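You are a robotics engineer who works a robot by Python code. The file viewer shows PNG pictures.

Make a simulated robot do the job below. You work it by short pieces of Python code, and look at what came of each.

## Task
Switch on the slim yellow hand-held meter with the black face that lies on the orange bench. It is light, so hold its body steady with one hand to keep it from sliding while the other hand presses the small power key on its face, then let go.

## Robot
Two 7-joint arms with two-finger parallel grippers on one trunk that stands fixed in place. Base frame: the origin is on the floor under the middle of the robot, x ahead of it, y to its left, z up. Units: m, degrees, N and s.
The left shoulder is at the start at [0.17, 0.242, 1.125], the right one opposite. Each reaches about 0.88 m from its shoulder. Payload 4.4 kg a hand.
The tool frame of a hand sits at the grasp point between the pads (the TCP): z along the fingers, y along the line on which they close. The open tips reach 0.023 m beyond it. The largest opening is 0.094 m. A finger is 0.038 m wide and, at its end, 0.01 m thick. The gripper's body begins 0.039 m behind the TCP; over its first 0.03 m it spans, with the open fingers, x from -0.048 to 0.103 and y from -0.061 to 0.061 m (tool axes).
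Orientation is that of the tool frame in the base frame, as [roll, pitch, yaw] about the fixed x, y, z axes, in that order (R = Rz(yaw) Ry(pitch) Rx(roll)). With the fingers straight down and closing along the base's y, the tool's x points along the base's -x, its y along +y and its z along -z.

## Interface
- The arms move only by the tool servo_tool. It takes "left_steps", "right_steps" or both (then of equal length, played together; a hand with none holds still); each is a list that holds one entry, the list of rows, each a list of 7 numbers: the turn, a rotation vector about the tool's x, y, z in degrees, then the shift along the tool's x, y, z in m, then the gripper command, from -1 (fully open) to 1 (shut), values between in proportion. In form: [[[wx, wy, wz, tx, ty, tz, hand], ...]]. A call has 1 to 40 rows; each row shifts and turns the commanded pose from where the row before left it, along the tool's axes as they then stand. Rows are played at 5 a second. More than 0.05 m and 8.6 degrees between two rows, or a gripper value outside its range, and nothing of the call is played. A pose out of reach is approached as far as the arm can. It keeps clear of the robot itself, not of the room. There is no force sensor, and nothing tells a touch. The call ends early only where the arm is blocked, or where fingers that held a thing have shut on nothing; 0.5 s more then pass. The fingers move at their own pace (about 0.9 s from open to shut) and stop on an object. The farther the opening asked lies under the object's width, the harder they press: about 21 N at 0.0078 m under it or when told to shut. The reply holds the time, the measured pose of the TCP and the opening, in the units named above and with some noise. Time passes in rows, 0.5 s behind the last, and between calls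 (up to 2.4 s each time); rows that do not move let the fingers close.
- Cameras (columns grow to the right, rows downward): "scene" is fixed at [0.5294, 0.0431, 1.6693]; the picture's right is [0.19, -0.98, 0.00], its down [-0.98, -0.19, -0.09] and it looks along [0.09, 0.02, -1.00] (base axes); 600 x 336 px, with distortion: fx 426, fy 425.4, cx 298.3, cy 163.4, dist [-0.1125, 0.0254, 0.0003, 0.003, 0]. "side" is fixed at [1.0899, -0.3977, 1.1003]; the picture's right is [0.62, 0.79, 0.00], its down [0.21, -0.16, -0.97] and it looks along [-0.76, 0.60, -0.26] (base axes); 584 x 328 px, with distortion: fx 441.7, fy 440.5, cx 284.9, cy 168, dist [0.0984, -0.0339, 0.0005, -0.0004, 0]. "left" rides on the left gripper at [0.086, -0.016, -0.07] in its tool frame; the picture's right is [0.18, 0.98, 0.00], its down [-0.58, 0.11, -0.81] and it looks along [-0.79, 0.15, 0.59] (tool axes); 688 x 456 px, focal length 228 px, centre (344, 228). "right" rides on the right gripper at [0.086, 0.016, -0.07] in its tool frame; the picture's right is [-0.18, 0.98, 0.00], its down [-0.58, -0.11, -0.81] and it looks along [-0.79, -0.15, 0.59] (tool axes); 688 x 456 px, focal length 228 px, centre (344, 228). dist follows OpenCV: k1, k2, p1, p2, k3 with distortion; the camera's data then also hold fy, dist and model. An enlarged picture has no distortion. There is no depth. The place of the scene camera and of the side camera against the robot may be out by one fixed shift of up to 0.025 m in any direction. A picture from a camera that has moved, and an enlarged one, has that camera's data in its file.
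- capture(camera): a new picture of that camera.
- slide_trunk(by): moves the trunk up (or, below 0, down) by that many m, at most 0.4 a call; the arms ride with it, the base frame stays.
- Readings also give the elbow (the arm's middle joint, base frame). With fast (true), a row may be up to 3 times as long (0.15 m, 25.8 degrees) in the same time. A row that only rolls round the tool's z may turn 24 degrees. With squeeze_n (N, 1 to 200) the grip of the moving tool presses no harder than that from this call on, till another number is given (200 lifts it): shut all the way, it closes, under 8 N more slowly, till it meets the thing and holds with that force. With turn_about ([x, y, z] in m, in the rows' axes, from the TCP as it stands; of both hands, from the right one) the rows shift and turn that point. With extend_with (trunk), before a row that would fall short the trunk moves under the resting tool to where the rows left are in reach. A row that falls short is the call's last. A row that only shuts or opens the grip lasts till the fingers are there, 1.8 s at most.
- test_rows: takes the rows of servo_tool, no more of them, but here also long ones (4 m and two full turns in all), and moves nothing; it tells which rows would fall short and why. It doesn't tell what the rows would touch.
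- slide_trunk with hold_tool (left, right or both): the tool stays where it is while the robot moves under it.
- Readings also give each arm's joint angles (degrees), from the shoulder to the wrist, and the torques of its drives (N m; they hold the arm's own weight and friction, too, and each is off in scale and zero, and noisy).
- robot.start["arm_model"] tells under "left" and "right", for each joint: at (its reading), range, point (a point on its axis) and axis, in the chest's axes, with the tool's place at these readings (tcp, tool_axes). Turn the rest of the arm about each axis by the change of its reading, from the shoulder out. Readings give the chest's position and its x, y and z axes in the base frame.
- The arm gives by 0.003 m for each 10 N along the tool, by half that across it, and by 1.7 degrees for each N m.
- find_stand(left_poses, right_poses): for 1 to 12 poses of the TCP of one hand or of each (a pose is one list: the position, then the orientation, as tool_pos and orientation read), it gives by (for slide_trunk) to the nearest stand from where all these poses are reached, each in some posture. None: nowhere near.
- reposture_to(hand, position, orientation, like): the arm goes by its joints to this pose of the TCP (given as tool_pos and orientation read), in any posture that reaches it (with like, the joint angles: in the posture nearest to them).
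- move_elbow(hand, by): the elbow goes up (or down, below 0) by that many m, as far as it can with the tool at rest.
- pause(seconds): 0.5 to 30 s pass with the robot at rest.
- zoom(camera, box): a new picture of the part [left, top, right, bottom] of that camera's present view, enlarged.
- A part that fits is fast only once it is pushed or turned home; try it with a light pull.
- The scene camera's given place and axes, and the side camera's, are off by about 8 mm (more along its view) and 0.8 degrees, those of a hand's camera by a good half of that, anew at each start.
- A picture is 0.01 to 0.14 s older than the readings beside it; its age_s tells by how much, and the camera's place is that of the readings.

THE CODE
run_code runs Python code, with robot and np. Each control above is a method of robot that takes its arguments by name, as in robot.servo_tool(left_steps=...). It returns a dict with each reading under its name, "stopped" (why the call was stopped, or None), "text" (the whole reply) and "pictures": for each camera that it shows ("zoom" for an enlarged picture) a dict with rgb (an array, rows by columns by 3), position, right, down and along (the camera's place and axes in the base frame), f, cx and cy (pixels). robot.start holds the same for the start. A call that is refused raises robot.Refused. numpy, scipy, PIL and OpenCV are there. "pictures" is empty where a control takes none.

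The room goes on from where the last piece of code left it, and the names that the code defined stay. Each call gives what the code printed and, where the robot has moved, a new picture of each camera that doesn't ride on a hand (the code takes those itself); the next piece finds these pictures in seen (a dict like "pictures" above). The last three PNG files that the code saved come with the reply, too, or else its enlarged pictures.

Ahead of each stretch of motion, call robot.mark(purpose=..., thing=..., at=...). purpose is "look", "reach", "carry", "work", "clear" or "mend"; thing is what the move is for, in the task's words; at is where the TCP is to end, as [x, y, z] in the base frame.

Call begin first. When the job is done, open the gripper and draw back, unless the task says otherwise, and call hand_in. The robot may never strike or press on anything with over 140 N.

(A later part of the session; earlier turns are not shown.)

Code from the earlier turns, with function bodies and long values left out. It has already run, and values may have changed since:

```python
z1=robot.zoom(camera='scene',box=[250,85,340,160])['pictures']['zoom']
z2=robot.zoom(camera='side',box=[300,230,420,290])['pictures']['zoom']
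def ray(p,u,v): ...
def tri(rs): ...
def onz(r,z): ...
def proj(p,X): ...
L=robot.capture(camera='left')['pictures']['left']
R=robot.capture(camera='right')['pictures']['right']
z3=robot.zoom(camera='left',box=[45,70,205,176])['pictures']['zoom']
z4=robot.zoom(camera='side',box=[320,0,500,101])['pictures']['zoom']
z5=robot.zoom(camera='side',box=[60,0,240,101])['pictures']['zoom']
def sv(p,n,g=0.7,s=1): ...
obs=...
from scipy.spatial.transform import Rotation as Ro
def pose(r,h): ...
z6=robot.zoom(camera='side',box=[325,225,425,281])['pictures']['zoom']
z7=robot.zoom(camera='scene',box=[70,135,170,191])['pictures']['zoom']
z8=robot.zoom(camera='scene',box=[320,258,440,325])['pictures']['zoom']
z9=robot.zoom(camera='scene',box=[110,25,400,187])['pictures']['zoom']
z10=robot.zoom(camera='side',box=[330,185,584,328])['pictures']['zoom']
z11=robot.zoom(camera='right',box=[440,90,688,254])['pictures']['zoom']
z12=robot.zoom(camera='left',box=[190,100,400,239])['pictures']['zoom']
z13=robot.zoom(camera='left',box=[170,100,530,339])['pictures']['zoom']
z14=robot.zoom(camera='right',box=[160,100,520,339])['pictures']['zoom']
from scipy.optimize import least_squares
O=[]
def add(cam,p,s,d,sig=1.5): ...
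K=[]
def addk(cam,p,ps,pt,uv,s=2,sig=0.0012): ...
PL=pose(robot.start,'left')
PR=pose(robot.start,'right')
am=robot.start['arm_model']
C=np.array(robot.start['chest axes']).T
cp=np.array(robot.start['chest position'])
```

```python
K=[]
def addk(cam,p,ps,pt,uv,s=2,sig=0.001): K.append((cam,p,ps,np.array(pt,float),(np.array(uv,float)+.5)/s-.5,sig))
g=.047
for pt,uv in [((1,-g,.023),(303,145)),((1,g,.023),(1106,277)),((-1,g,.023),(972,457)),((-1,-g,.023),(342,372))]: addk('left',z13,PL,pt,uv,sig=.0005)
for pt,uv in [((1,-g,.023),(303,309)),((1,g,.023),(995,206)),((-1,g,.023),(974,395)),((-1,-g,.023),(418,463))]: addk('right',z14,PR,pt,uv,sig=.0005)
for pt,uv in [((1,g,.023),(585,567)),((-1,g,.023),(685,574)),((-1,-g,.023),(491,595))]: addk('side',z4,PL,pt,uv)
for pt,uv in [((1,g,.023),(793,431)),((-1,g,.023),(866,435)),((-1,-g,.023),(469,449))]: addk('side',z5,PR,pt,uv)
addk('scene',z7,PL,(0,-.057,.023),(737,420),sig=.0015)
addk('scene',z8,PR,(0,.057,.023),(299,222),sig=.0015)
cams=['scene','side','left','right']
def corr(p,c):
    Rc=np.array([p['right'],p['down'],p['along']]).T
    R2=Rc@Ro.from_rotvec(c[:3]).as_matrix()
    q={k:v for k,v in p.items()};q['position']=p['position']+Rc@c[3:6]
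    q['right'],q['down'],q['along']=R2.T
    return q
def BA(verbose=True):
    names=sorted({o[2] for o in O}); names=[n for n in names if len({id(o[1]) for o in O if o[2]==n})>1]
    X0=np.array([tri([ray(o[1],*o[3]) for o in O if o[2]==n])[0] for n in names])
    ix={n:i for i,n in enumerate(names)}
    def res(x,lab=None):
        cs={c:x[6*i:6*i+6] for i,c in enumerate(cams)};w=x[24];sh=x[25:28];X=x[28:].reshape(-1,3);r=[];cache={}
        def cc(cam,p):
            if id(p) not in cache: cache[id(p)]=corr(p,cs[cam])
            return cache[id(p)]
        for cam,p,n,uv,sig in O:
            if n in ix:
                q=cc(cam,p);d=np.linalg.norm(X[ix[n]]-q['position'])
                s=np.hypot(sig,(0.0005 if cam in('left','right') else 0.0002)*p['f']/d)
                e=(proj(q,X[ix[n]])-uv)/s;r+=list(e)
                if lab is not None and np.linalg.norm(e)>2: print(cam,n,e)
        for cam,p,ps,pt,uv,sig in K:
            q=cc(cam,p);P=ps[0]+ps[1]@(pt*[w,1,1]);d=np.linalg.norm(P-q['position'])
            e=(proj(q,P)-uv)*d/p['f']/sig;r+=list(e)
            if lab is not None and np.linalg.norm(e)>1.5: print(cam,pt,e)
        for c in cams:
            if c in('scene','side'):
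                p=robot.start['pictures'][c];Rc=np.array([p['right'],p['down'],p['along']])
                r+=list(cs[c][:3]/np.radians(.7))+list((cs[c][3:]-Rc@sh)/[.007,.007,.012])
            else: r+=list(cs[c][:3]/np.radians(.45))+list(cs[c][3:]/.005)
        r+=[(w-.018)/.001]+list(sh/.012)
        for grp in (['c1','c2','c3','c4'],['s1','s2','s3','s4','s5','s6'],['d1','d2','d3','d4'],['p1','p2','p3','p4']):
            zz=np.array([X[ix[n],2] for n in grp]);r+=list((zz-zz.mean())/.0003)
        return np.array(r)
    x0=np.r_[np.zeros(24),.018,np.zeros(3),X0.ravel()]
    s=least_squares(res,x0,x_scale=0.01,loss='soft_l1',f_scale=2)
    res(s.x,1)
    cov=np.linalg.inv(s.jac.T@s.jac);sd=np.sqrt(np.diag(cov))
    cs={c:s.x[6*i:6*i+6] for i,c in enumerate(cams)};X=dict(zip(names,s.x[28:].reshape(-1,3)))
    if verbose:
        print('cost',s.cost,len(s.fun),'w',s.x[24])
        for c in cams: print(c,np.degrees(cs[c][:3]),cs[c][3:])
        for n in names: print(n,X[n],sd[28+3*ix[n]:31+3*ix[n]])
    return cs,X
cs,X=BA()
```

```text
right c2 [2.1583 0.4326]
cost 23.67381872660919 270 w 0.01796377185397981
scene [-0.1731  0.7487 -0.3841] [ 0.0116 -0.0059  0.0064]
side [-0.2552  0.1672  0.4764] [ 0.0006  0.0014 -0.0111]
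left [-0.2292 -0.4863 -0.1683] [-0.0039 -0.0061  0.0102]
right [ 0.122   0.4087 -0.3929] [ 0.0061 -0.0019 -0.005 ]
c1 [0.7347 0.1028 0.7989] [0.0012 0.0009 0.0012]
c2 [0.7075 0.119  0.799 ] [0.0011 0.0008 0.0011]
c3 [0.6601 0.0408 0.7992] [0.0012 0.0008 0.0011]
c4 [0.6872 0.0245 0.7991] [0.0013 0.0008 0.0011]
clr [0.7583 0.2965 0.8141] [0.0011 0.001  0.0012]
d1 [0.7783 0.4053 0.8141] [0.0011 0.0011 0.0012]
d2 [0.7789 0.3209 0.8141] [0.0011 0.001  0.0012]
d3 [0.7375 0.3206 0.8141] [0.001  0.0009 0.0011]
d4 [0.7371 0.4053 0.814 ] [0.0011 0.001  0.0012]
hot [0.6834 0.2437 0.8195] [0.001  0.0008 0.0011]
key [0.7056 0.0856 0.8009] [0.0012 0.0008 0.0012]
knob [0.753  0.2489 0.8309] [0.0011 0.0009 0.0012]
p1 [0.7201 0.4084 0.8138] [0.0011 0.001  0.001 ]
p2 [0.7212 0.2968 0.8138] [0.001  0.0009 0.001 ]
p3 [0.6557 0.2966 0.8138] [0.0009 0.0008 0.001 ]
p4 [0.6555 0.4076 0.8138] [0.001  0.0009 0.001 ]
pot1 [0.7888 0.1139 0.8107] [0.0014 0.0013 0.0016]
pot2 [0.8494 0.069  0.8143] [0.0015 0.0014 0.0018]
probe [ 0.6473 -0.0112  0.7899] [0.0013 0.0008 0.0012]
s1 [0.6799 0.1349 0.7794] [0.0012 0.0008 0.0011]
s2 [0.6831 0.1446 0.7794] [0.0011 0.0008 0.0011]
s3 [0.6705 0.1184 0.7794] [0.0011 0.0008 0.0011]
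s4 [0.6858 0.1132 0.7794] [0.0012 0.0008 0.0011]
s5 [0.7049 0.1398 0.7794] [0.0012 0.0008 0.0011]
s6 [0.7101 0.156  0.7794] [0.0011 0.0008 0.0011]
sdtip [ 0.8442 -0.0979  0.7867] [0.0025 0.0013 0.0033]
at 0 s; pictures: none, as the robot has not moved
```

```python
def frame(X):
    u=(X['c1']+X['c2']-X['c3']-X['c4']);u[2]=0;u/=np.linalg.norm(u)
    return u,np.array([u[1],-u[0],0]),(X['c1']+X['c2']+X['c3']+X['c4'])/4,X['key'],np.mean([X['s%d'%i][2] for i in range(1,7)])
u,n,ctr,key,zt=frame(X);ez=np.array([0,0,1.])
def Rright(th):
    t=np.radians(th);z=u*np.sin(t)-ez*np.cos(t);x=-u*np.cos(t)-ez*np.sin(t);return np.array([x,np.cross(z,x),z]).T
R0=np.diag([-1.,1,-1])
def Rleft(yaw,a,b): # lean a toward tool +y, b toward tool +x
    return Ro.from_euler('z',yaw,degrees=True).as_matrix()@Ro.from_euler('y',-b,degrees=True).as_matrix()@Ro.from_euler('x',-a,degrees=True).as_matrix()@R0
def box(x,y,z,s=.005):
    gs=[np.linspace(a,b,max(2,int(abs(b-a)/s)+1)) for a,b in (x,y,z)]
    return np.stack(np.meshgrid(*gs),-1).reshape(-1,3)
def hand(g,sy):
    P=[box((-.019,.019),(s*g,s*(g+.01)),(0,.023),.003) for s in(1,-1)]+[box((-.02,.02),(s*g,s*(g+.015)),(-.05,0)) for s in(1,-1)]
    P+=[box((-.027,.027),(-.052,.052),(-.1,-.039)),box((-.048,-.025),(-.022,.022),(-.09,-.045)),box((.07,.108),(sy*.016-.018,sy*.016+.018),(-.1,-.06)),box((.03,.08),(-.015,.015),(-.11,-.085))]
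    w=box((-.05,.05),(-.05,.05),(-.22,-.1),.007);P.append(w[np.hypot(w[:,0],w[:,1])<.048])
    return np.vstack(P)
from scipy.spatial import cKDTree
def holdpose(th,du):
    Rr=Rright(th);p=ctr+u*((key-ctr)@u+du);p[2]=zt+.0035-(Rr@[.019,0,.023])[2];return p,Rr
tipL=np.array([.0165,.009,.023])
obst=cKDTree(np.vstack([box((.64,.8),(.19,.42),(.78,.82),.008),box((.765,.803),(.1,.128),(.78,.812))]))
for th in (20,25):
  pr,Rr=holdpose(th,-.051);HR=hand(.02,1)@Rr.T+pr;T=cKDTree(HR)
  for yaw,a,b in [(0,30,12),(-15,30,12),(-31,30,12),(0,35,12),(-15,35,12),(-31,35,12),(-15,40,12),(-31,40,12)]:
    Rl=Rleft(yaw,a,b);pl=key-Rl@tipL;H=hand(0,-1);HL=H@Rl.T+pl
    d=T.query(HL)[0];print(th,yaw,a,b,'clear %.3f'%d.min(),H[d.argmin()],'body %.3f'%d[H[:,2]<-.038].min(),'obst %.3f'%obst.query(HL)[0].min(),pl)
def eul(R): return list(Ro.from_matrix(R).as_euler('xyz',degrees=True))
pr,Rr=holdpose(22,-.051);Rl=Rleft(-25,35,12);pl=key-Rl@tipL
print(pr,Rr,pl,Rl)
print(robot.find_stand(left_poses=[list(pl)+eul(Rl)],right_poses=[list(pr)+eul(Rr)])['text'])
```

```text
20 0 30 12 clear 0.001 [ 0.027  -0.0468 -0.0441] body 0.001 obst 0.028 [0.7167 0.0893 0.8283]
20 -15 30 12 clear 0.001 [ 0.0162 -0.052  -0.039 ] body 0.001 obst 0.028 [0.7173 0.0863 0.8283]
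20 -31 30 12 clear 0.004 [ 0.0216 -0.052  -0.039 ] body 0.004 obst 0.028 [0.717  0.083  0.8283]
20 0 35 12 clear 0.001 [ 0.027 -0.052 -0.039] body 0.001 obst 0.028 [0.7168 0.0914 0.8278]
20 -15 35 12 clear 0.005 [ 0.027 -0.052 -0.039] body 0.005 obst 0.027 [0.7179 0.0883 0.8278]
20 -31 35 12 clear 0.011 [ 0.0216 -0.052  -0.039 ] body 0.011 obst 0.022 [0.7182 0.0848 0.8278]
20 -15 40 12 clear 0.012 [ 0.027 -0.052 -0.039] body 0.012 obst 0.022 [0.7185 0.0903 0.8273]
20 -31 40 12 clear 0.018 [-0.0063 -0.01    0.023 ] body 0.019 obst 0.016 [0.7193 0.0865 0.8273]
25 0 30 12 clear 0.002 [ 0.027  -0.0468 -0.039 ] body 0.002 obst 0.028 [0.7167 0.0893 0.8283]
25 -15 30 12 clear 0.003 [ 0.027 -0.052 -0.039] body 0.003 obst 0.028 [0.7173 0.0863 0.8283]
25 -31 30 12 clear 0.008 [ 0.0216 -0.052  -0.039 ] body 0.008 obst 0.028 [0.717  0.083  0.8283]
25 0 35 12 clear 0.004 [ 0.027 -0.052 -0.039] body 0.004 obst 0.028 [0.7168 0.0914 0.8278]
25 -15 35 12 clear 0.009 [ 0.027 -0.052 -0.039] body 0.009 obst 0.027 [0.7179 0.0883 0.8278]
25 -31 35 12 clear 0.015 [-0.0063 -0.01    0.023 ] body 0.016 obst 0.022 [0.7182 0.0848 0.8278]
25 -15 40 12 clear 0.016 [ 0.027 -0.052 -0.039] body 0.016 obst 0.022 [0.7185 0.0903 0.8273]
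25 -31 40 12 clear 0.017 [-0.0063 -0.01    0.023 ] body 0.023 obst 0.016 [0.7193 0.0865 0.8273]
[0.6793 0.0419 0.8114] [[-0.4806 -0.8552  0.1942]
 [-0.7929  0.5184  0.3204]
 [-0.3746  0.     -0.9272]] [0.7182 0.0861 0.8278] [[-0.8865  0.4543 -0.088 ]
 [ 0.4134  0.692  -0.5918]
 [-0.2079 -0.561  -0.8013]]
by: -0.1
at 0 s; pictures: scene, side
```

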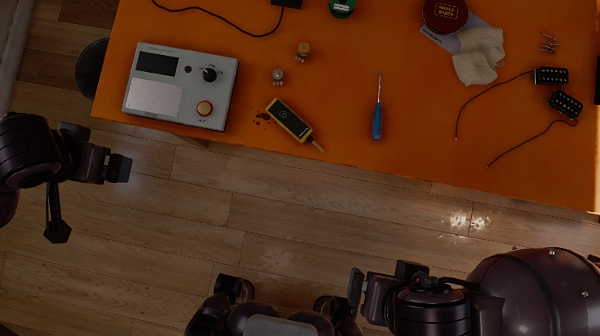

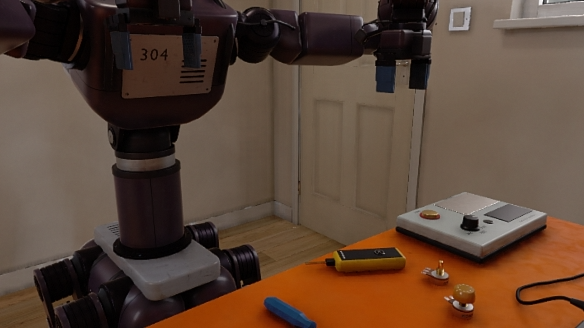

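```python
from scipy.spatial.transform import Slerp
def path(a,b,N,via=None,rs=1.0):
    out=[];sl=Slerp([0,1],Ro.from_matrix([a[1],b[1]]))
    for i in range(1,N+1):
        t=i/N;s=t*t*(3-2*t)
        p=a[0]+(b[0]-a[0])*s if via is None else (1-s)**2*a[0]+2*s*(1-s)*np.array(via)+s*s*b[0]
        out.append((p,sl(min(1,s*rs)).as_matrix()))
    return out
def rows(a,ps,g):
    g=np.broadcast_to(g,len(ps));out=[];p,Rm=a
    for (q,Q),h in zip(ps,g):
        out.append([float(v) for v in np.r_[Ro.from_matrix(Rm.T@Q).as_rotvec(degrees=True),Rm.T@(q-p),h]]);p,Rm=q,Q
    return [out]
for th,la in [(28,(-31,38,15)),(30,(-31,36,22))]:
    pr,Rr=holdpose(th,-.05);Rl=Rleft(*la);pl=key-Rl@tipL
    HR=hand(.02,1)@Rr.T+pr;H=hand(0,-1);HL=H@Rl.T+pl;d=cKDTree(HR).query(HL)[0]
    print(th,la,d.min(),d[H[:,2]<-.038].min(),obst.query(HL)[0].min(),HL[H[:,2]<-.038][:,2].min())
    print(robot.find_stand(right_poses=[list(pr)+eul(Rr)])['by'],robot.find_stand(left_poses=[list(pl)+eul(Rl)])['by'])
    print(robot.test_rows(left_steps=rows(PL,path(PL,(pl+ez*.07,Rl),14)+path((pl+ez*.07,Rl),(pl-ez*.005,Rl),5),1),right_steps=rows(PR,path(PR,(pr,Rr),14)+[(pr,Rr)]*5,0.15))['text'])
```

```text
28 (-31, 38, 15) 0.014907396017169878 0.021295906900562572 0.019956157980488328 0.8198378476266515
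0.0 -0.1
every row is in reach
30 (-31, 36, 22) 0.015153056329104747 0.02007048089213913 0.017978808654136733 0.8200738548061872
0.0 0.0
every row is in reach
at 0 s; pictures: scene, side
```

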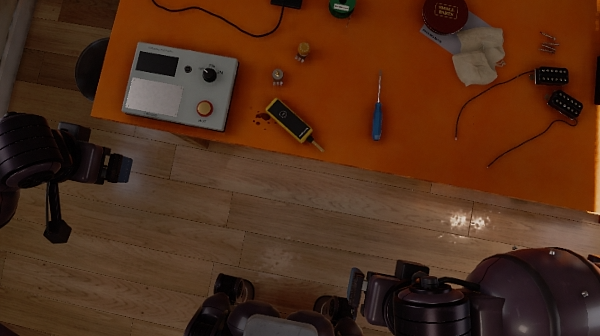

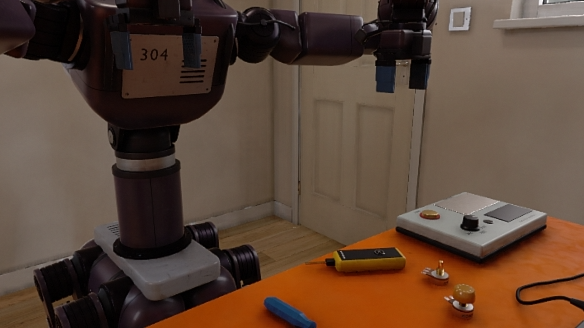

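```python
pr,Rr=holdpose(28,-.051);Rl=Rleft(-31,37,22);pl=key-Rl@tipL
preR=(pr-.05*Rr[:,2],Rr);preL=(pl-.075*Rl[:,2],Rl)
N=16
pR=path(PR,preR,N,via=preR[0]-.13*Rr[:,2]+[-.03,0,0]);pL=path(PL,preL,N,via=preL[0]-.1*Rl[:,2]+[0,0,.02])
for a,b in zip(pR,pL):
    A=hand(.04,1)@a[1].T+a[0];B=hand(0.01,-1)@b[1].T+b[0]
    assert cKDTree(A).query(B)[0].min()>.04 and obst.query(B)[0].min()>.04
sl,sr=rows(PL,pL,1),rows(PR,pR,-.5)
t=robot.test_rows(left_steps=sl,right_steps=sr)['text'];print(t)
assert 'every row' in t
robot.mark(purpose='reach',thing='yellow meter: its body with the right hand, its power key with the left',at=[float(v) for v in pr])
r=robot.servo_tool(left_steps=sl,right_steps=sr);print(r['text'])
print(preR[0],eul(Rr),preL[0],eul(Rl))
r1=r
L1=robot.capture(camera='left')['pictures']['left'];R1=robot.capture(camera='right')['pictures']['right']
sv(L1,'a.png',.7,2);sv(R1,'b.png',.7,2)
```

```text
every row is in reach
time_s: 3.7
left_tool_pos: [0.7192, 0.1381, 0.8863]
left_orientation: [-143.0, 22.1, 148.9]
left_finger_gap: 0.0001
left_joint angles: [64.5, 44.2, -27.7, 86.8, 91.0, -81.0, -0.4]
left_joint torques: [18.63, 7.2, 7.43, 3.3, 0.46, 0.39, 0.08]
left_elbow: [0.4401, 0.4279, 0.9375]
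right_tool_pos: [0.6697, 0.022, 0.8559]
right_orientation: [-179.9, 27.9, -121.3]
right_finger_gap: 0.071
right_joint angles: [84.5, 41.8, -65.7, 100.8, 62.3, -63.0, 18.2]
right_joint torques: [28.95, 3.93, 7.92, 1.98, -0.33, 0.45, -0.1]
right_elbow: [0.5096, -0.366, 1.0088]
left joints allow a turn about the tool's z of: [170.0, -170.0]
right joints allow a turn about the tool's z of: [200.0, -360.0]
trunk travel left (down, up): [-0.14, 0.248]
chest position: [0.1328, 0.0017, 1.1327]
chest axes: [[0.9179, 0.0, -0.3968], [0.0, 1.0, 0.0001], [0.3968, 0.0, 0.9179]]
[0.6671 0.0218 0.8563] [np.float64(-180.0), np.float64(28.000000000000014), np.float64(-121.22193249529043)] [0.7185 0.1382 0.8847] [np.float64(-143.0), np.float64(22.000000000000007), np.float64(149.0)]
at 4 s; pictures: scene, side, a.png, b.png
```

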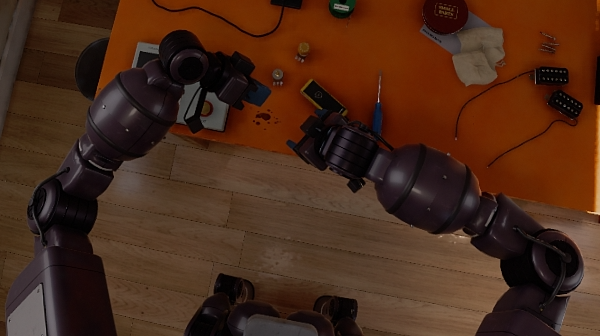

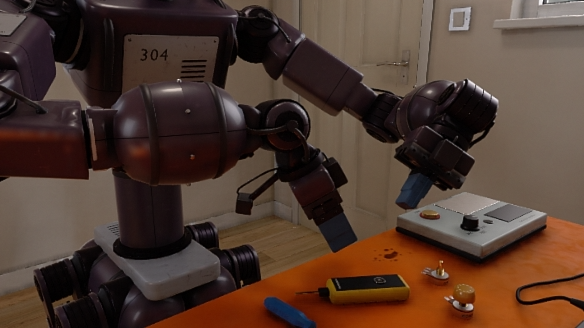

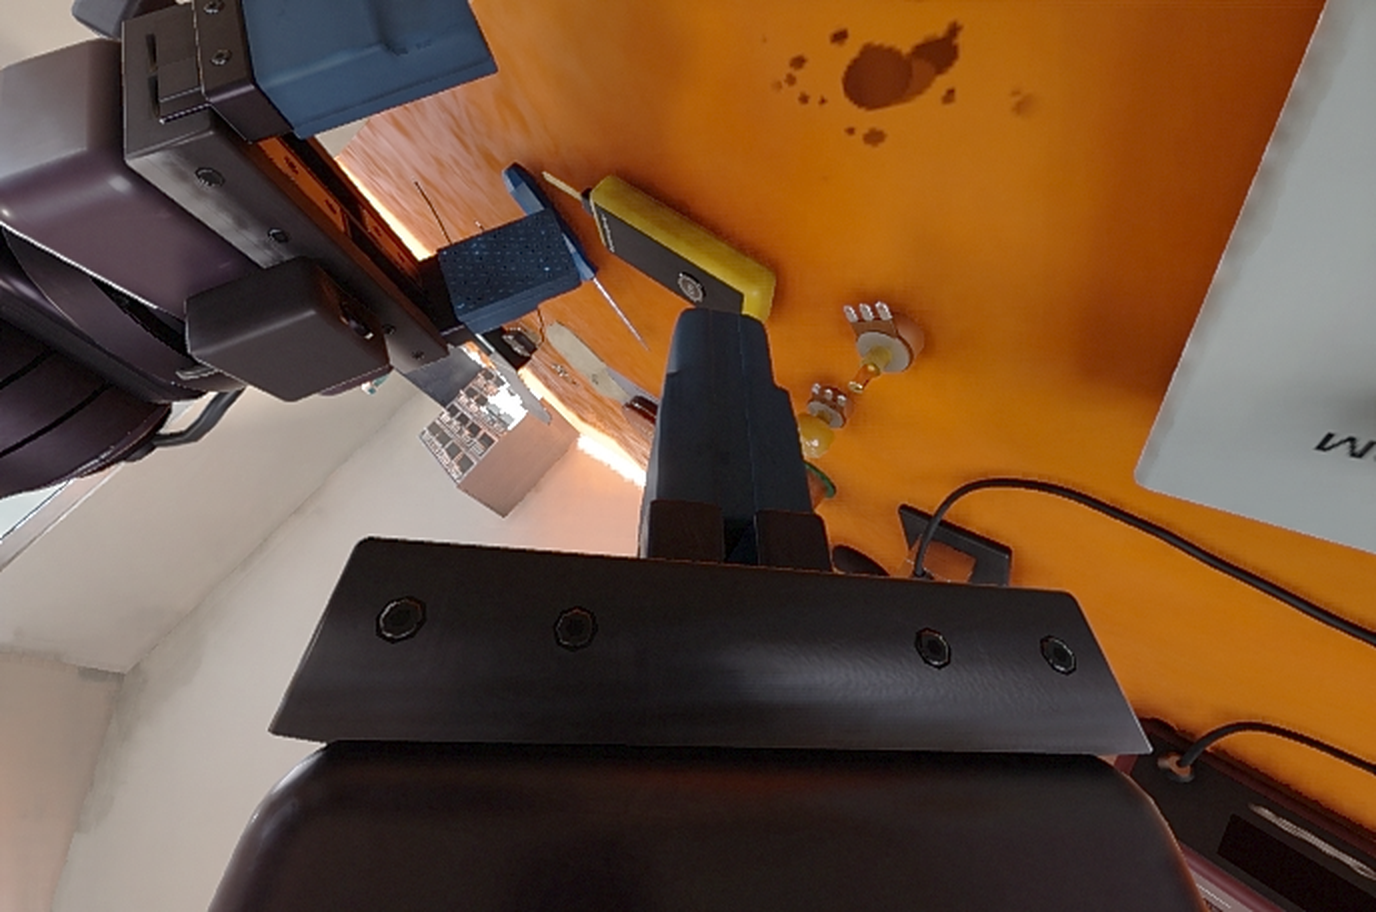

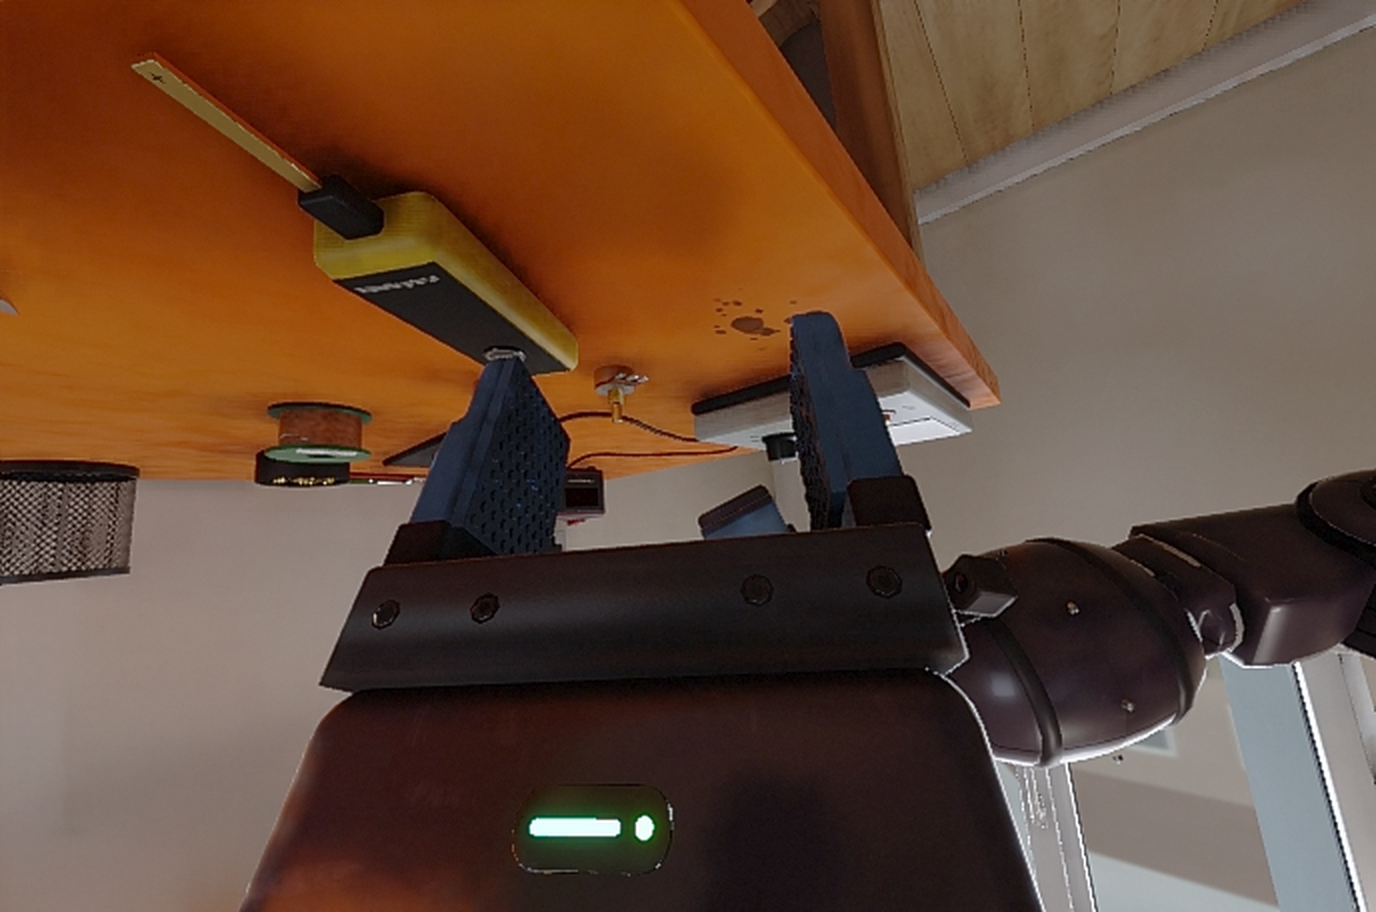

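```python
y1=robot.zoom(camera='scene',box=[280,62,380,130])['pictures']['zoom']
y2=robot.zoom(camera='side',box=[290,250,420,323])['pictures']['zoom']
y3=robot.zoom(camera='left',box=[260,70,410,170])['pictures']['zoom']
sv(y1,'a.png',.7,2);sv(y2,'b.png',.7,2);sv(y3,'c.png',.7,2)
```

```text
at 4 s; pictures: a.png, b.png, c.png
```

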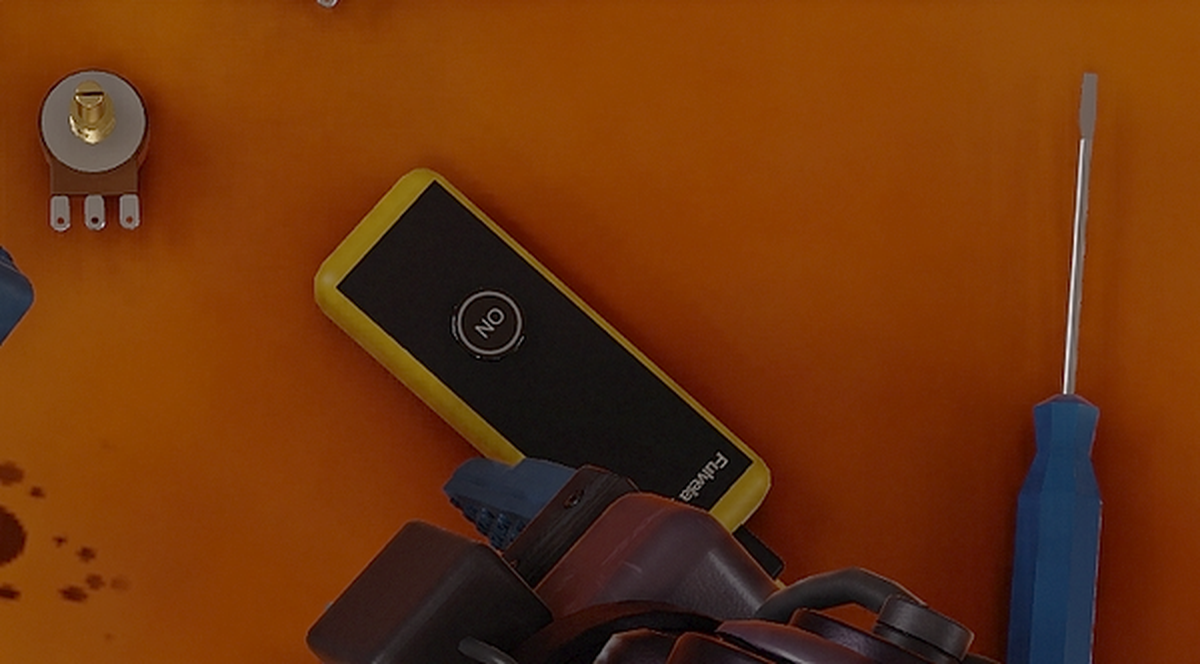

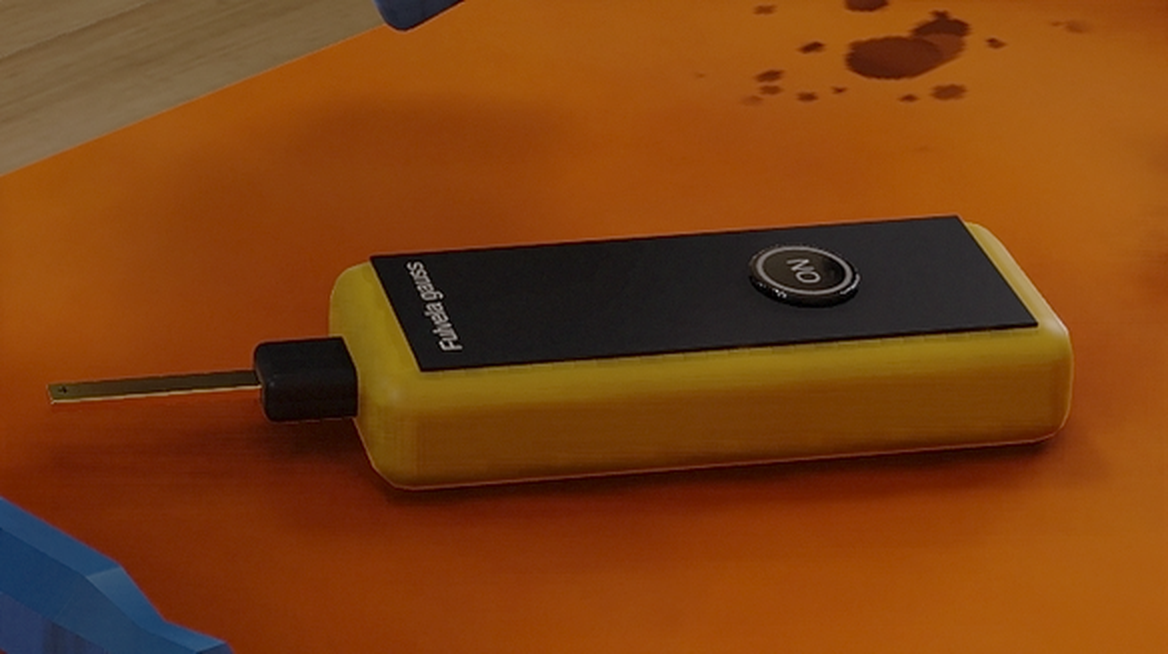

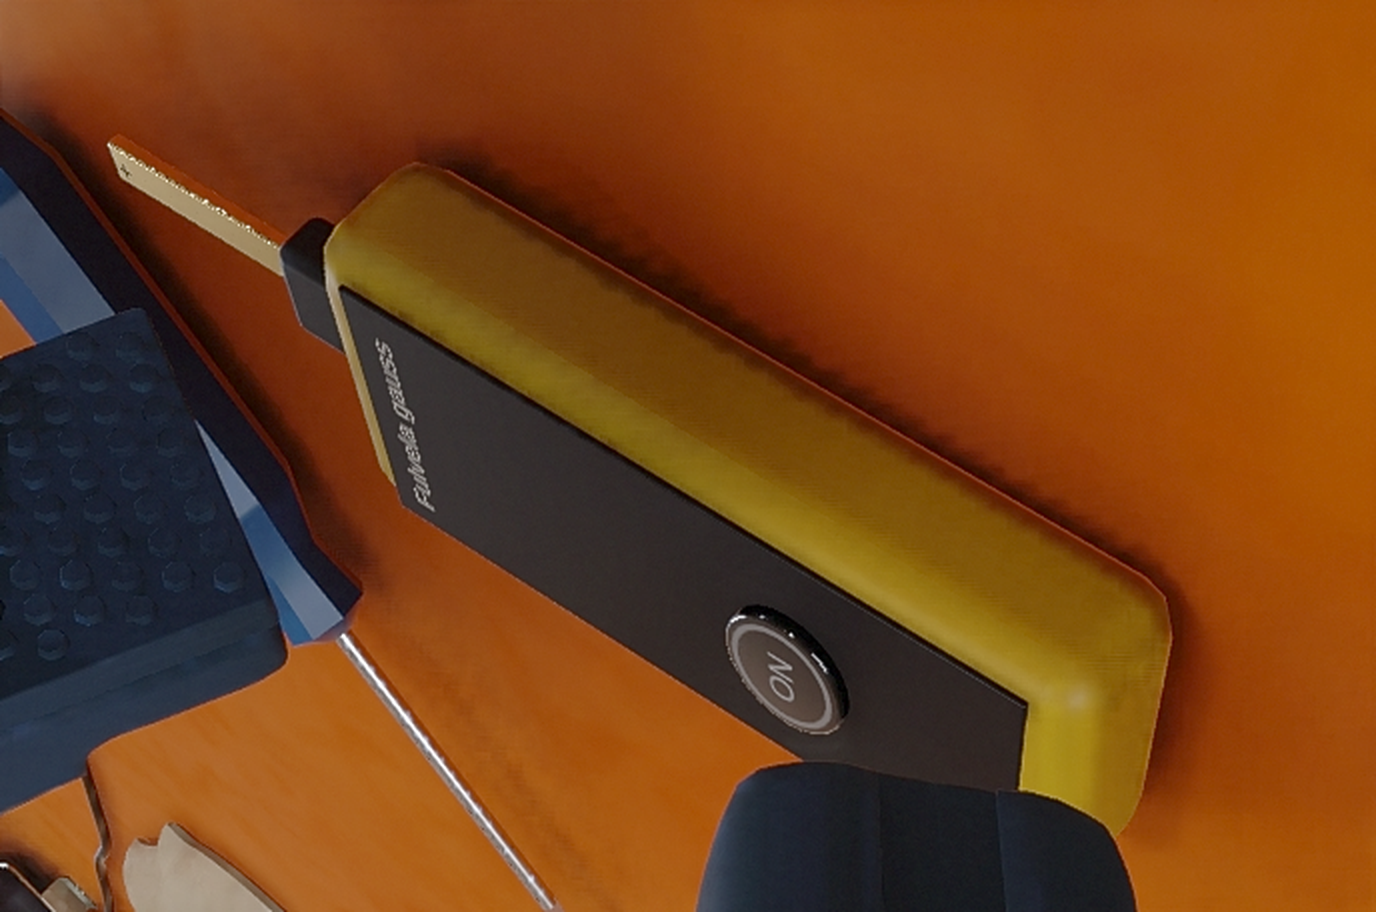

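```python
add('scene',y1,2,{'Nkey':(489,322),'Nc1':(435,180),'Nc2':(337,291),'Nc4':(753,462),'pot1':(90,94),'sdtip':(1091,73)},1)
add('side',y2,2,{'Nkey':(804,270),'Nc1':(1038,323),'Nc2':(957,215),'Nc3':(370,256),'Nc4':(420,369),'Nprobe':(49,393),'s3':(765,9),'s4':(811,47),'s5':(995,43),'s6':(1075,26),'s7':(948,92),'s8':(908,98),'s9':(806,97)},1)
add('left',y3,2,{'Nkey':(780,675),'Nc2':(1025,709),'Nc3':(339,289),'Nc4':(401,503),'Nprobe':(114,162)},1)
add('left',L1,2,{'s4':(839,37),'s5':(949,96),'s6':(1024,103),'s7':(874,136),'s8':(850,131),'s9':(803,99),'pot1':(856,386),'sdtip':(648,350)},1)
add('right',R1,2,{'Nkey':(505,356),'Nc2':(571,370),'Nc3':(434,262),'Nc4':(331,280),'Nprobe':(143,63),'pot1':(617,421)},1)
cs,X=BA()
def newframe():
    Y=dict(X);Y.update({k[1:]:v for k,v in X.items() if k[0]=='N'});return frame(Y)
u,n,ctr,key,zt=newframe();print(u,ctr,key,zt,np.degrees(np.arctan2(u[1],u[0])))
q=corr(y1,cs['scene']);print('sd',onz(ray(q,1066,396),zt+.01),onz(ray(corr(z9,cs['scene']),545,239),zt+.01))
for nm,P,pp,sy in(('L',L1,preL,-1),('R',R1,preR,1)): print(nm,pp[1].T@(P['position']-pp[0]))
print(PL[1].T@(L['position']-PL[0]),PR[1].T@(R['position']-PR[0]))
```

```text
right c2 [3.3841 0.2398]
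right sdtip [ 2.3485 -0.0719]
scene Nkey [-1.7305  1.0731]
scene Nc2 [-2.72   -0.4191]
left Nkey [-0.1045  2.116 ]
right Nkey [-2.0878 -0.5655]
left [1.    0.047 0.023] [-0.7237 -2.4138]
left [-1.     0.047  0.023] [-1.1613 -2.429 ]
right [ 1.    -0.047  0.023] [4.4642 1.1622]
right [1.    0.047 0.023] [-3.6575  0.879 ]
right [-1.     0.047  0.023] [-2.5322  0.8119]
right [-1.    -0.047  0.023] [3.0426 0.8704]
side [1.    0.047 0.023] [0.7656 1.5022]
side [-1.     0.047  0.023] [-0.4341  2.0609]
side [-1.    -0.047  0.023] [1.4149 1.6589]
side [1.    0.047 0.023] [-1.7856 -0.8885]
side [-1.     0.047  0.023] [-2.4037 -0.4435]
scene [0.    0.057 0.023] [ 1.5744 -0.0017]
cost 96.56103519567071 346 w 0.01827372272528312
scene [-0.0765  0.0298 -0.0168] [ 0.0193 -0.0031  0.0129]
side [-0.3822  0.5372  0.2756] [-0.0036 -0.0022 -0.0043]
left [-0.5673 -0.6424  0.1999] [-0.0037 -0.0062  0.0091]
right [ 0.3698  0.2484 -0.0003] [ 0.0063 -0.001  -0.0093]
Nc1 [0.7849 0.0407 0.8011] [0.0006 0.0007 0.0006]
Nc2 [0.7572 0.0578 0.8005] [0.0005 0.0007 0.0005]
Nc3 [ 0.7092 -0.0191  0.8   ] [0.0005 0.0006 0.0005]
Nc4 [ 0.7367 -0.0364  0.8002] [0.0005 0.0007 0.0005]
Nkey [0.7555 0.0242 0.8024] [0.0006 0.0007 0.0005]
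Nprobe [ 0.6964 -0.0708  0.7907] [0.0005 0.0007 0.0005]
c1 [0.7322 0.104  0.8015] [0.0005 0.0006 0.0005]
c2 [0.7052 0.1204 0.8015] [0.0005 0.0006 0.0005]
c3 [0.6576 0.043  0.8015] [0.0005 0.0006 0.0005]
c4 [0.6844 0.0267 0.8015] [0.0005 0.0006 0.0005]
clr [0.7567 0.2962 0.8177] [0.0007 0.0007 0.0008]
d1 [0.7772 0.4046 0.8181] [0.0008 0.0008 0.0007]
d2 [0.7773 0.3203 0.8179] [0.0008 0.0007 0.0007]
d3 [0.7361 0.3204 0.8179] [0.0007 0.0007 0.0007]
d4 [0.7362 0.4048 0.818 ] [0.0008 0.0007 0.0007]
hot [0.6819 0.2443 0.8225] [0.0006 0.0006 0.0007]
key [0.7032 0.087  0.8035] [0.0005 0.0006 0.0005]
knob [0.7512 0.2488 0.8342] [0.0007 0.0006 0.0008]
p1 [0.7195 0.4078 0.8175] [0.0008 0.0008 0.0007]
p2 [0.7198 0.2968 0.8175] [0.0007 0.0006 0.0007]
p3 [0.6545 0.2972 0.8175] [0.0006 0.0006 0.0007]
p4 [0.6548 0.408  0.8176] [0.0007 0.0008 0.0007]
pot1 [0.7857 0.1149 0.813 ] [0.0006 0.0006 0.0007]
pot2 [0.8456 0.0704 0.817 ] [0.0008 0.0011 0.0009]
probe [ 0.6445 -0.0084  0.7919] [0.0005 0.0007 0.0006]
s1 [0.678  0.1363 0.7822] [0.0006 0.0006 0.0006]
s2 [0.6812 0.1459 0.7822] [0.0006 0.0006 0.0006]
s3 [0.6684 0.1199 0.7821] [0.0005 0.0006 0.0005]
s4 [0.6837 0.1145 0.7822] [0.0005 0.0005 0.0005]
s5 [0.7029 0.1408 0.7822] [0.0005 0.0005 0.0005]
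s6 [0.7079 0.157  0.7823] [0.0005 0.0005 0.0005]
s7 [0.7092 0.1194 0.7822] [0.0006 0.0007 0.0006]
s8 [0.7065 0.1122 0.7823] [0.0006 0.0007 0.0006]
s9 [0.6953 0.0989 0.7822] [0.0006 0.0007 0.0006]
sdtip [ 0.8372 -0.0948  0.7907] [0.0011 0.001  0.0019]
[0.5296 0.8483 0.    ] [0.747  0.0107 0.8005] [0.7555 0.0242 0.8024] 0.7822057905295602 58.02479892524769
sd [ 0.7237 -0.3385  0.7922] [ 0.686  -0.1094  0.7922]
L [ 0.0838 -0.017  -0.0723]
R [ 0.0855  0.0165 -0.0701]
[ 0.0833 -0.0149 -0.0719] [ 0.0861  0.0158 -0.0687]
at 4 s; pictures: none, as the robot has not moved
```

```python
y4=robot.zoom(camera='right',box=[140,80,400,252])['pictures']['zoom']
y5=robot.zoom(camera='side',box=[305,180,445,259])['pictures']['zoom']
y6=robot.zoom(camera='left',box=[180,0,420,159])['pictures']['zoom']
sv(y4,'a.png',.6,2);sv(y5,'b.png',.6,2);sv(y6,'c.png',.6,2)
print([ (p['age_s'],p['position']) for p in (y1,y2,y3,y4,y5,y6)])
```

```text
[(0.065, array([0.5294, 0.0431, 1.6693])), (0.063, array([ 1.0899, -0.3977,  1.1003])), (0.079, array([0.6455, 0.217 , 0.9163])), (0.085, array([ 0.5968, -0.0623,  0.878 ])), (0.063, array([ 1.0899, -0.3977,  1.1003])), (0.079, array([0.6455, 0.217 , 0.9163]))]
at 4 s; pictures: a.png, b.png, c.png
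```

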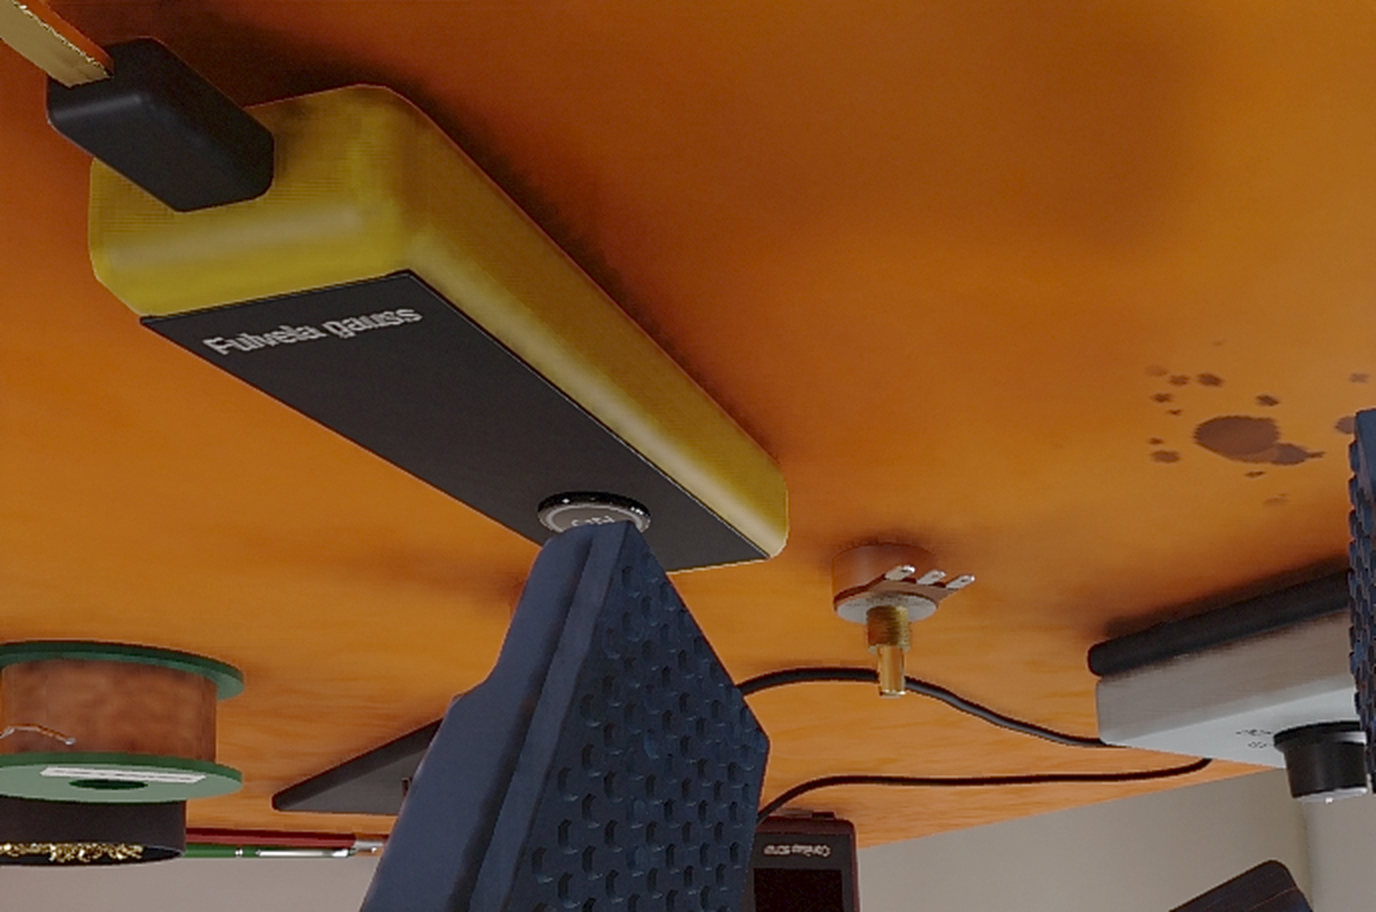

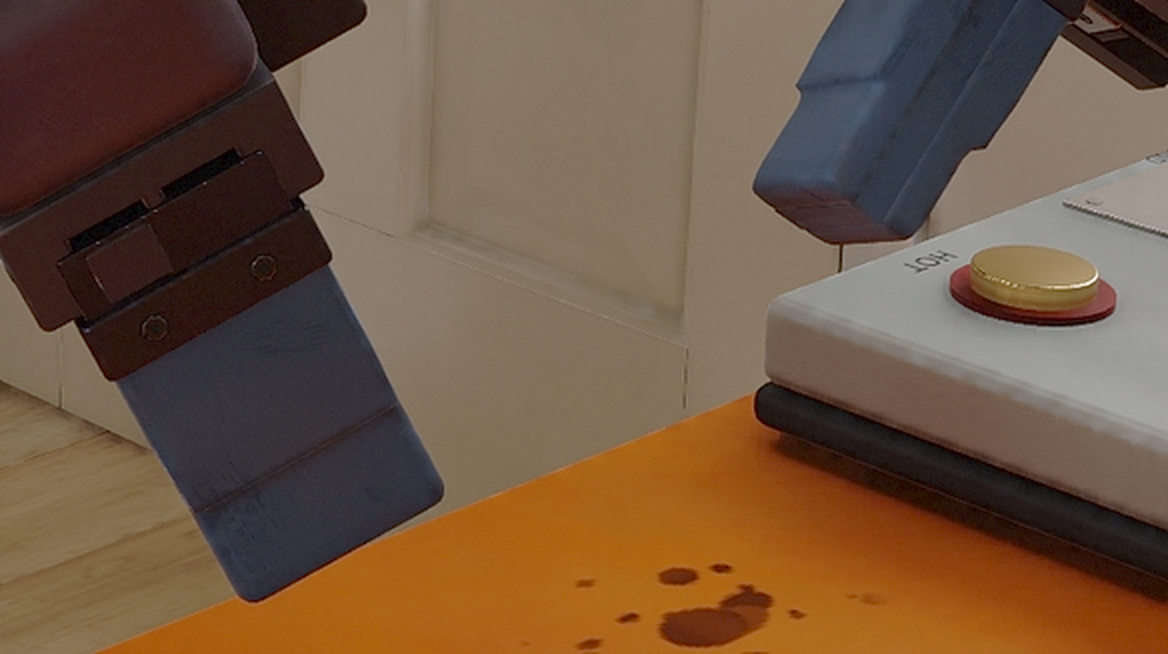

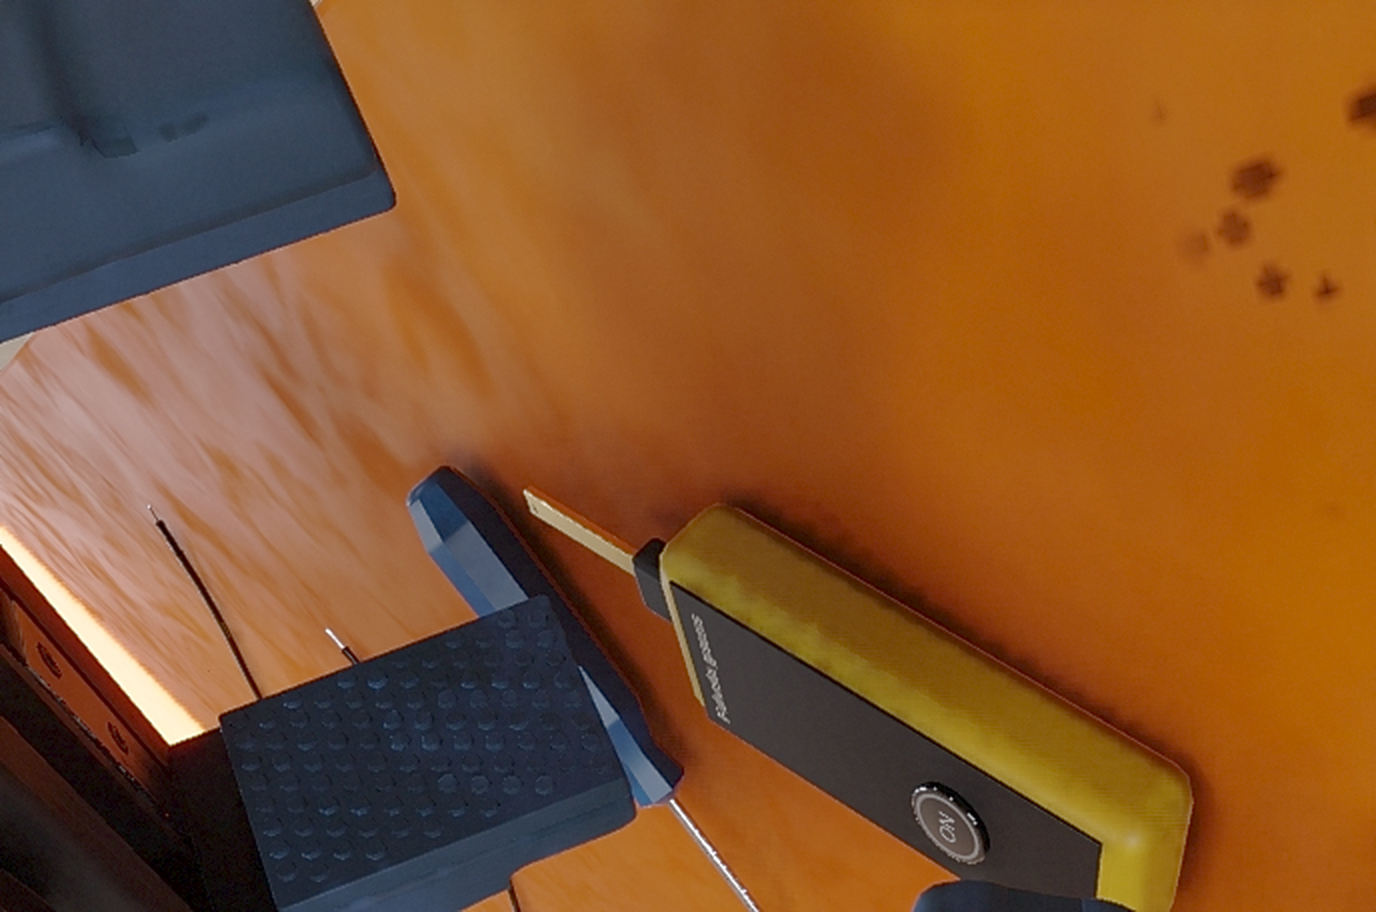

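```python
O[:]=[o for o in O if not(o[1] is R1 and o[2]!='Nprobe') and o[2]!='sdtip']
add('right',y4,2,{'Nkey':(594,522),'Nc2':(769,558),'Nc3':(410,274),'Nc4':(139,322),'pot1':(892,693),'s3':(1358,378),'s4':(1267,400),'s5':(1254,474),'s6':(1276,500),'s7':(1165,456),'s8':(1156,441),'s9':(1162,398)},1)
add('side',y5,2,{'s1':(678,576),'s2':(720,568),'s3':(585,583),'s4':(628,618),'s5':(796,614),'hot':(1034,264)},1)
add('left',y6,2,{'s9':(1272,283)},1)
HP={('left',0):PL,('right',0):PR,('left',1):preL,('right',1):preR}
TM={id(p):0 for p in (z3,z11,z12,z13,z14)};TM.update({id(p):1 for p in (L1,R1,y3,y4,y6)})
K2=[(c,p,('left' if ps is PL else 'right',0),pt,uv,sig) for c,p,ps,pt,uv,sig in K]
def addk2(c,p,hk,pt,uv,sig=.0007,s=2): K2.append((c,p,hk,np.array(pt,float),(np.array(uv,float)+.5)/s-.5,sig))
g=.0355
addk2('left',y6,('right',1),(1,-g,.023),(546,594));addk2('left',y6,('right',1),(-1,-g,.023),(628,776));addk2('left',y6,('right',1),(-1,g,.023),(397,207))
addk2('right',y4,('right',1),(1,-g,.023),(631,520),.0005);addk2('right',y4,('right',1),(-1,-g,.023),(771,742),.0005)
addk2('side',y5,('right',1),(0,-g-.005,.023),(346,552))
addk2('side',y5,('left',1),(-1,0,.023),(869,214));addk2('left',y3,('left',1),(1,0,.023),(940,782),.0005)
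mount={}
for h,P,pp in(('left',L1,preL),('right',R1,preR)):
    mount[h]=(pp[1].T@(P['position']-pp[0]),pp[1].T@np.array([P['right'],P['down'],P['along']]).T)
def BA2(sf=.01,show=None,x0=None):
    names=sorted({o[2] for o in O}); names=[n for n in names if len({id(o[1]) for o in O if o[2]==n})>1]
    X0=np.array([X[n] if n in X else tri([ray(o[1],*o[3]) for o in O if o[2]==n])[0] for n in names])
    ix={n:i for i,n in enumerate(names)};hk=list(HP);o0=33+6*len(hk)
    def model(x):
        cs={c:x[6*i:6*i+6] for i,c in enumerate(cams)};fs=dict(zip(cams,x[29:33]))
        H={k:(HP[k][0]+x[33+6*i+3:33+6*i+6],HP[k][1]@Ro.from_rotvec(x[33+6*i:36+6*i]).as_matrix()) for i,k in enumerate(hk)}
        cache={}
        def cc(cam,p,hp=None):
            if id(p) not in cache or hp is not None:
                q=dict(p)
                if cam in mount:
                    a,B=hp if hp is not None else H[(cam,TM[id(p)])];q['position']=a+B@mount[cam][0];q['right'],q['down'],q['along']=(B@mount[cam][1]).T
                q=corr(q,cs[cam]);q['f']=p['f']*(1+fs[cam]);cache[id(p)]=(q,p)
            return cache[id(p)][0]
        return cs,H,cc
    def res(x,lab=None):
        cs,H,cc=model(x);w=x[24];sh=x[25:28];dz=x[28];Xs=x[o0:].reshape(-1,3);r=[]
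        for cam,p,n,uv,sig in O:
            if n in ix:
                q=cc(cam,p);d=np.linalg.norm(Xs[ix[n]]-q['position'])
                e=(proj(q,Xs[ix[n]])-uv)/np.hypot(sig,0.0002*p['f']/d);r+=list(e)
                if lab and np.linalg.norm(e)>2: print(cam,n,e)
        for cam,p,k,pt,uv,sig in K2:
            q=cc(cam,p);P=H[k][0]+H[k][1]@(pt*[w,1,1]+[0,0,dz]);d=np.linalg.norm(P-q['position'])
            e=(proj(q,P)-uv)*d/p['f']/sig;r+=list(e)
            if lab and np.linalg.norm(e)>1.8: print(cam,k,pt,e)
        for c in cams:
            if c in('scene','side'):
                p=robot.start['pictures'][c];Rc=np.array([p['right'],p['down'],p['along']])
                r+=list(cs[c][:3]/np.radians(.7))+list((cs[c][3:]-Rc@sh)/[.007,.007,.012])
            else: r+=list(cs[c][:3]/np.radians(.45))+list(cs[c][3:]/.005)
        r+=[(w-.018)/.001,dz/.0005]+list(sh/.012)+list(x[29:33]/sf)+list((x[33:o0].reshape(-1,6)/([.003]*3+[.001]*3)).ravel())
        for grp in (['c1','c2','c3','c4','Nc1','Nc2','Nc3','Nc4'],['s%d'%i for i in range(1,10)],['d1','d2','d3','d4'],['p1','p2','p3','p4']):
            zz=np.array([Xs[ix[n],2] for n in grp]);r+=list((zz-zz.mean())/.0003)
        return np.array(r)
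    x0=np.r_[np.zeros(24),.018,np.zeros(o0-25),X0.ravel()]
    s=least_squares(res,x0,x_scale=0.01,loss='soft_l1',f_scale=2,max_nfev=25);res(s.x,1)
    sd=np.sqrt(np.diag(np.linalg.inv(s.jac.T@s.jac)));cs,H,cc=model(s.x);Xn=dict(zip(names,s.x[o0:].reshape(-1,3)))
    print('cost',s.cost,len(s.fun),'w,dz',s.x[24],s.x[28],'f',s.x[29:33])
    for c in cams: print(c,np.degrees(cs[c][:3]),cs[c][3:])
    for i,k in enumerate(hk): print(k,s.x[33+6*i:39+6*i])
    for n in names:
        if n[0] in 'NM' or n=='s1': print(n,Xn[n],sd[o0+3*ix[n]:o0+3+3*ix[n]])
    return Xn,cc,H
X,cc,Hh=BA2()
```

```text
right c2 [3.1162 0.0523]
scene Nkey [-2.447   1.5601]
scene Nc2 [-3.4312 -0.7847]
scene Nc4 [-1.6012  1.4619]
right Nkey [-1.9388 -0.6722]
right Nc2 [-2.4908 -0.3886]
right pot1 [3.1449 0.3307]
right ('right', 0) [ 1.    -0.047  0.023] [ 1.9932 -0.3069]
right ('right', 0) [1.    0.047 0.023] [-3.1152 -0.1367]
right ('right', 0) [-1.     0.047  0.023] [-2.4231  0.1853]
left ('right', 1) [-1.     -0.0355  0.023 ] [-1.9152 -0.3904]
left ('right', 1) [-1.      0.0355  0.023 ] [-0.7178  1.9358]
side ('right', 1) [ 0.     -0.0405  0.023 ] [-2.068   0.0218]
cost 97.53287880225278 418 w,dz 0.01821901852962989 -0.00018927841120986743 f [ 0.009  -0.0153 -0.0014 -0.0018]
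scene [ 0.0489  0.1345 -0.114 ] [ 0.0173 -0.0021  0.0109]
side [-0.5614  0.3097  0.3775] [ 0.0003 -0.0031  0.0086]
left [-0.2964 -0.1262 -0.1971] [-0.0029 -0.0055  0.0107]
right [0.1848 0.4488 0.1359] [ 0.0058 -0.0026 -0.0073]
('left', 0) [-0.0003 -0.0021  0.0033  0.0004 -0.001  -0.0005]
('right', 0) [ 0.0038  0.0015  0.0016  0.0008  0.0031 -0.002 ]
('left', 1) [-0.0003  0.0013 -0.0014 -0.0013  0.0006  0.0026]
('right', 1) [-0.0047 -0.0009 -0.0047 -0.0001 -0.0018  0.0003]
Nc1 [0.7845 0.0415 0.8006] [0.001 0.001 0.001]
Nc2 [0.7571 0.0588 0.8004] [0.0009 0.0009 0.001 ]
Nc3 [ 0.7098 -0.0186  0.8004] [0.0009 0.001  0.001 ]
Nc4 [ 0.7367 -0.0352  0.8003] [0.0009 0.001  0.001 ]
Nkey [0.7551 0.0254 0.8022] [0.0009 0.001  0.001 ]
Nprobe [ 0.6969 -0.0705  0.7908] [0.0009 0.0011 0.001 ]
s1 [0.6782 0.1363 0.7812] [0.0008 0.0009 0.001 ]
at 4 s; pictures: none, as the robot has not moved
```

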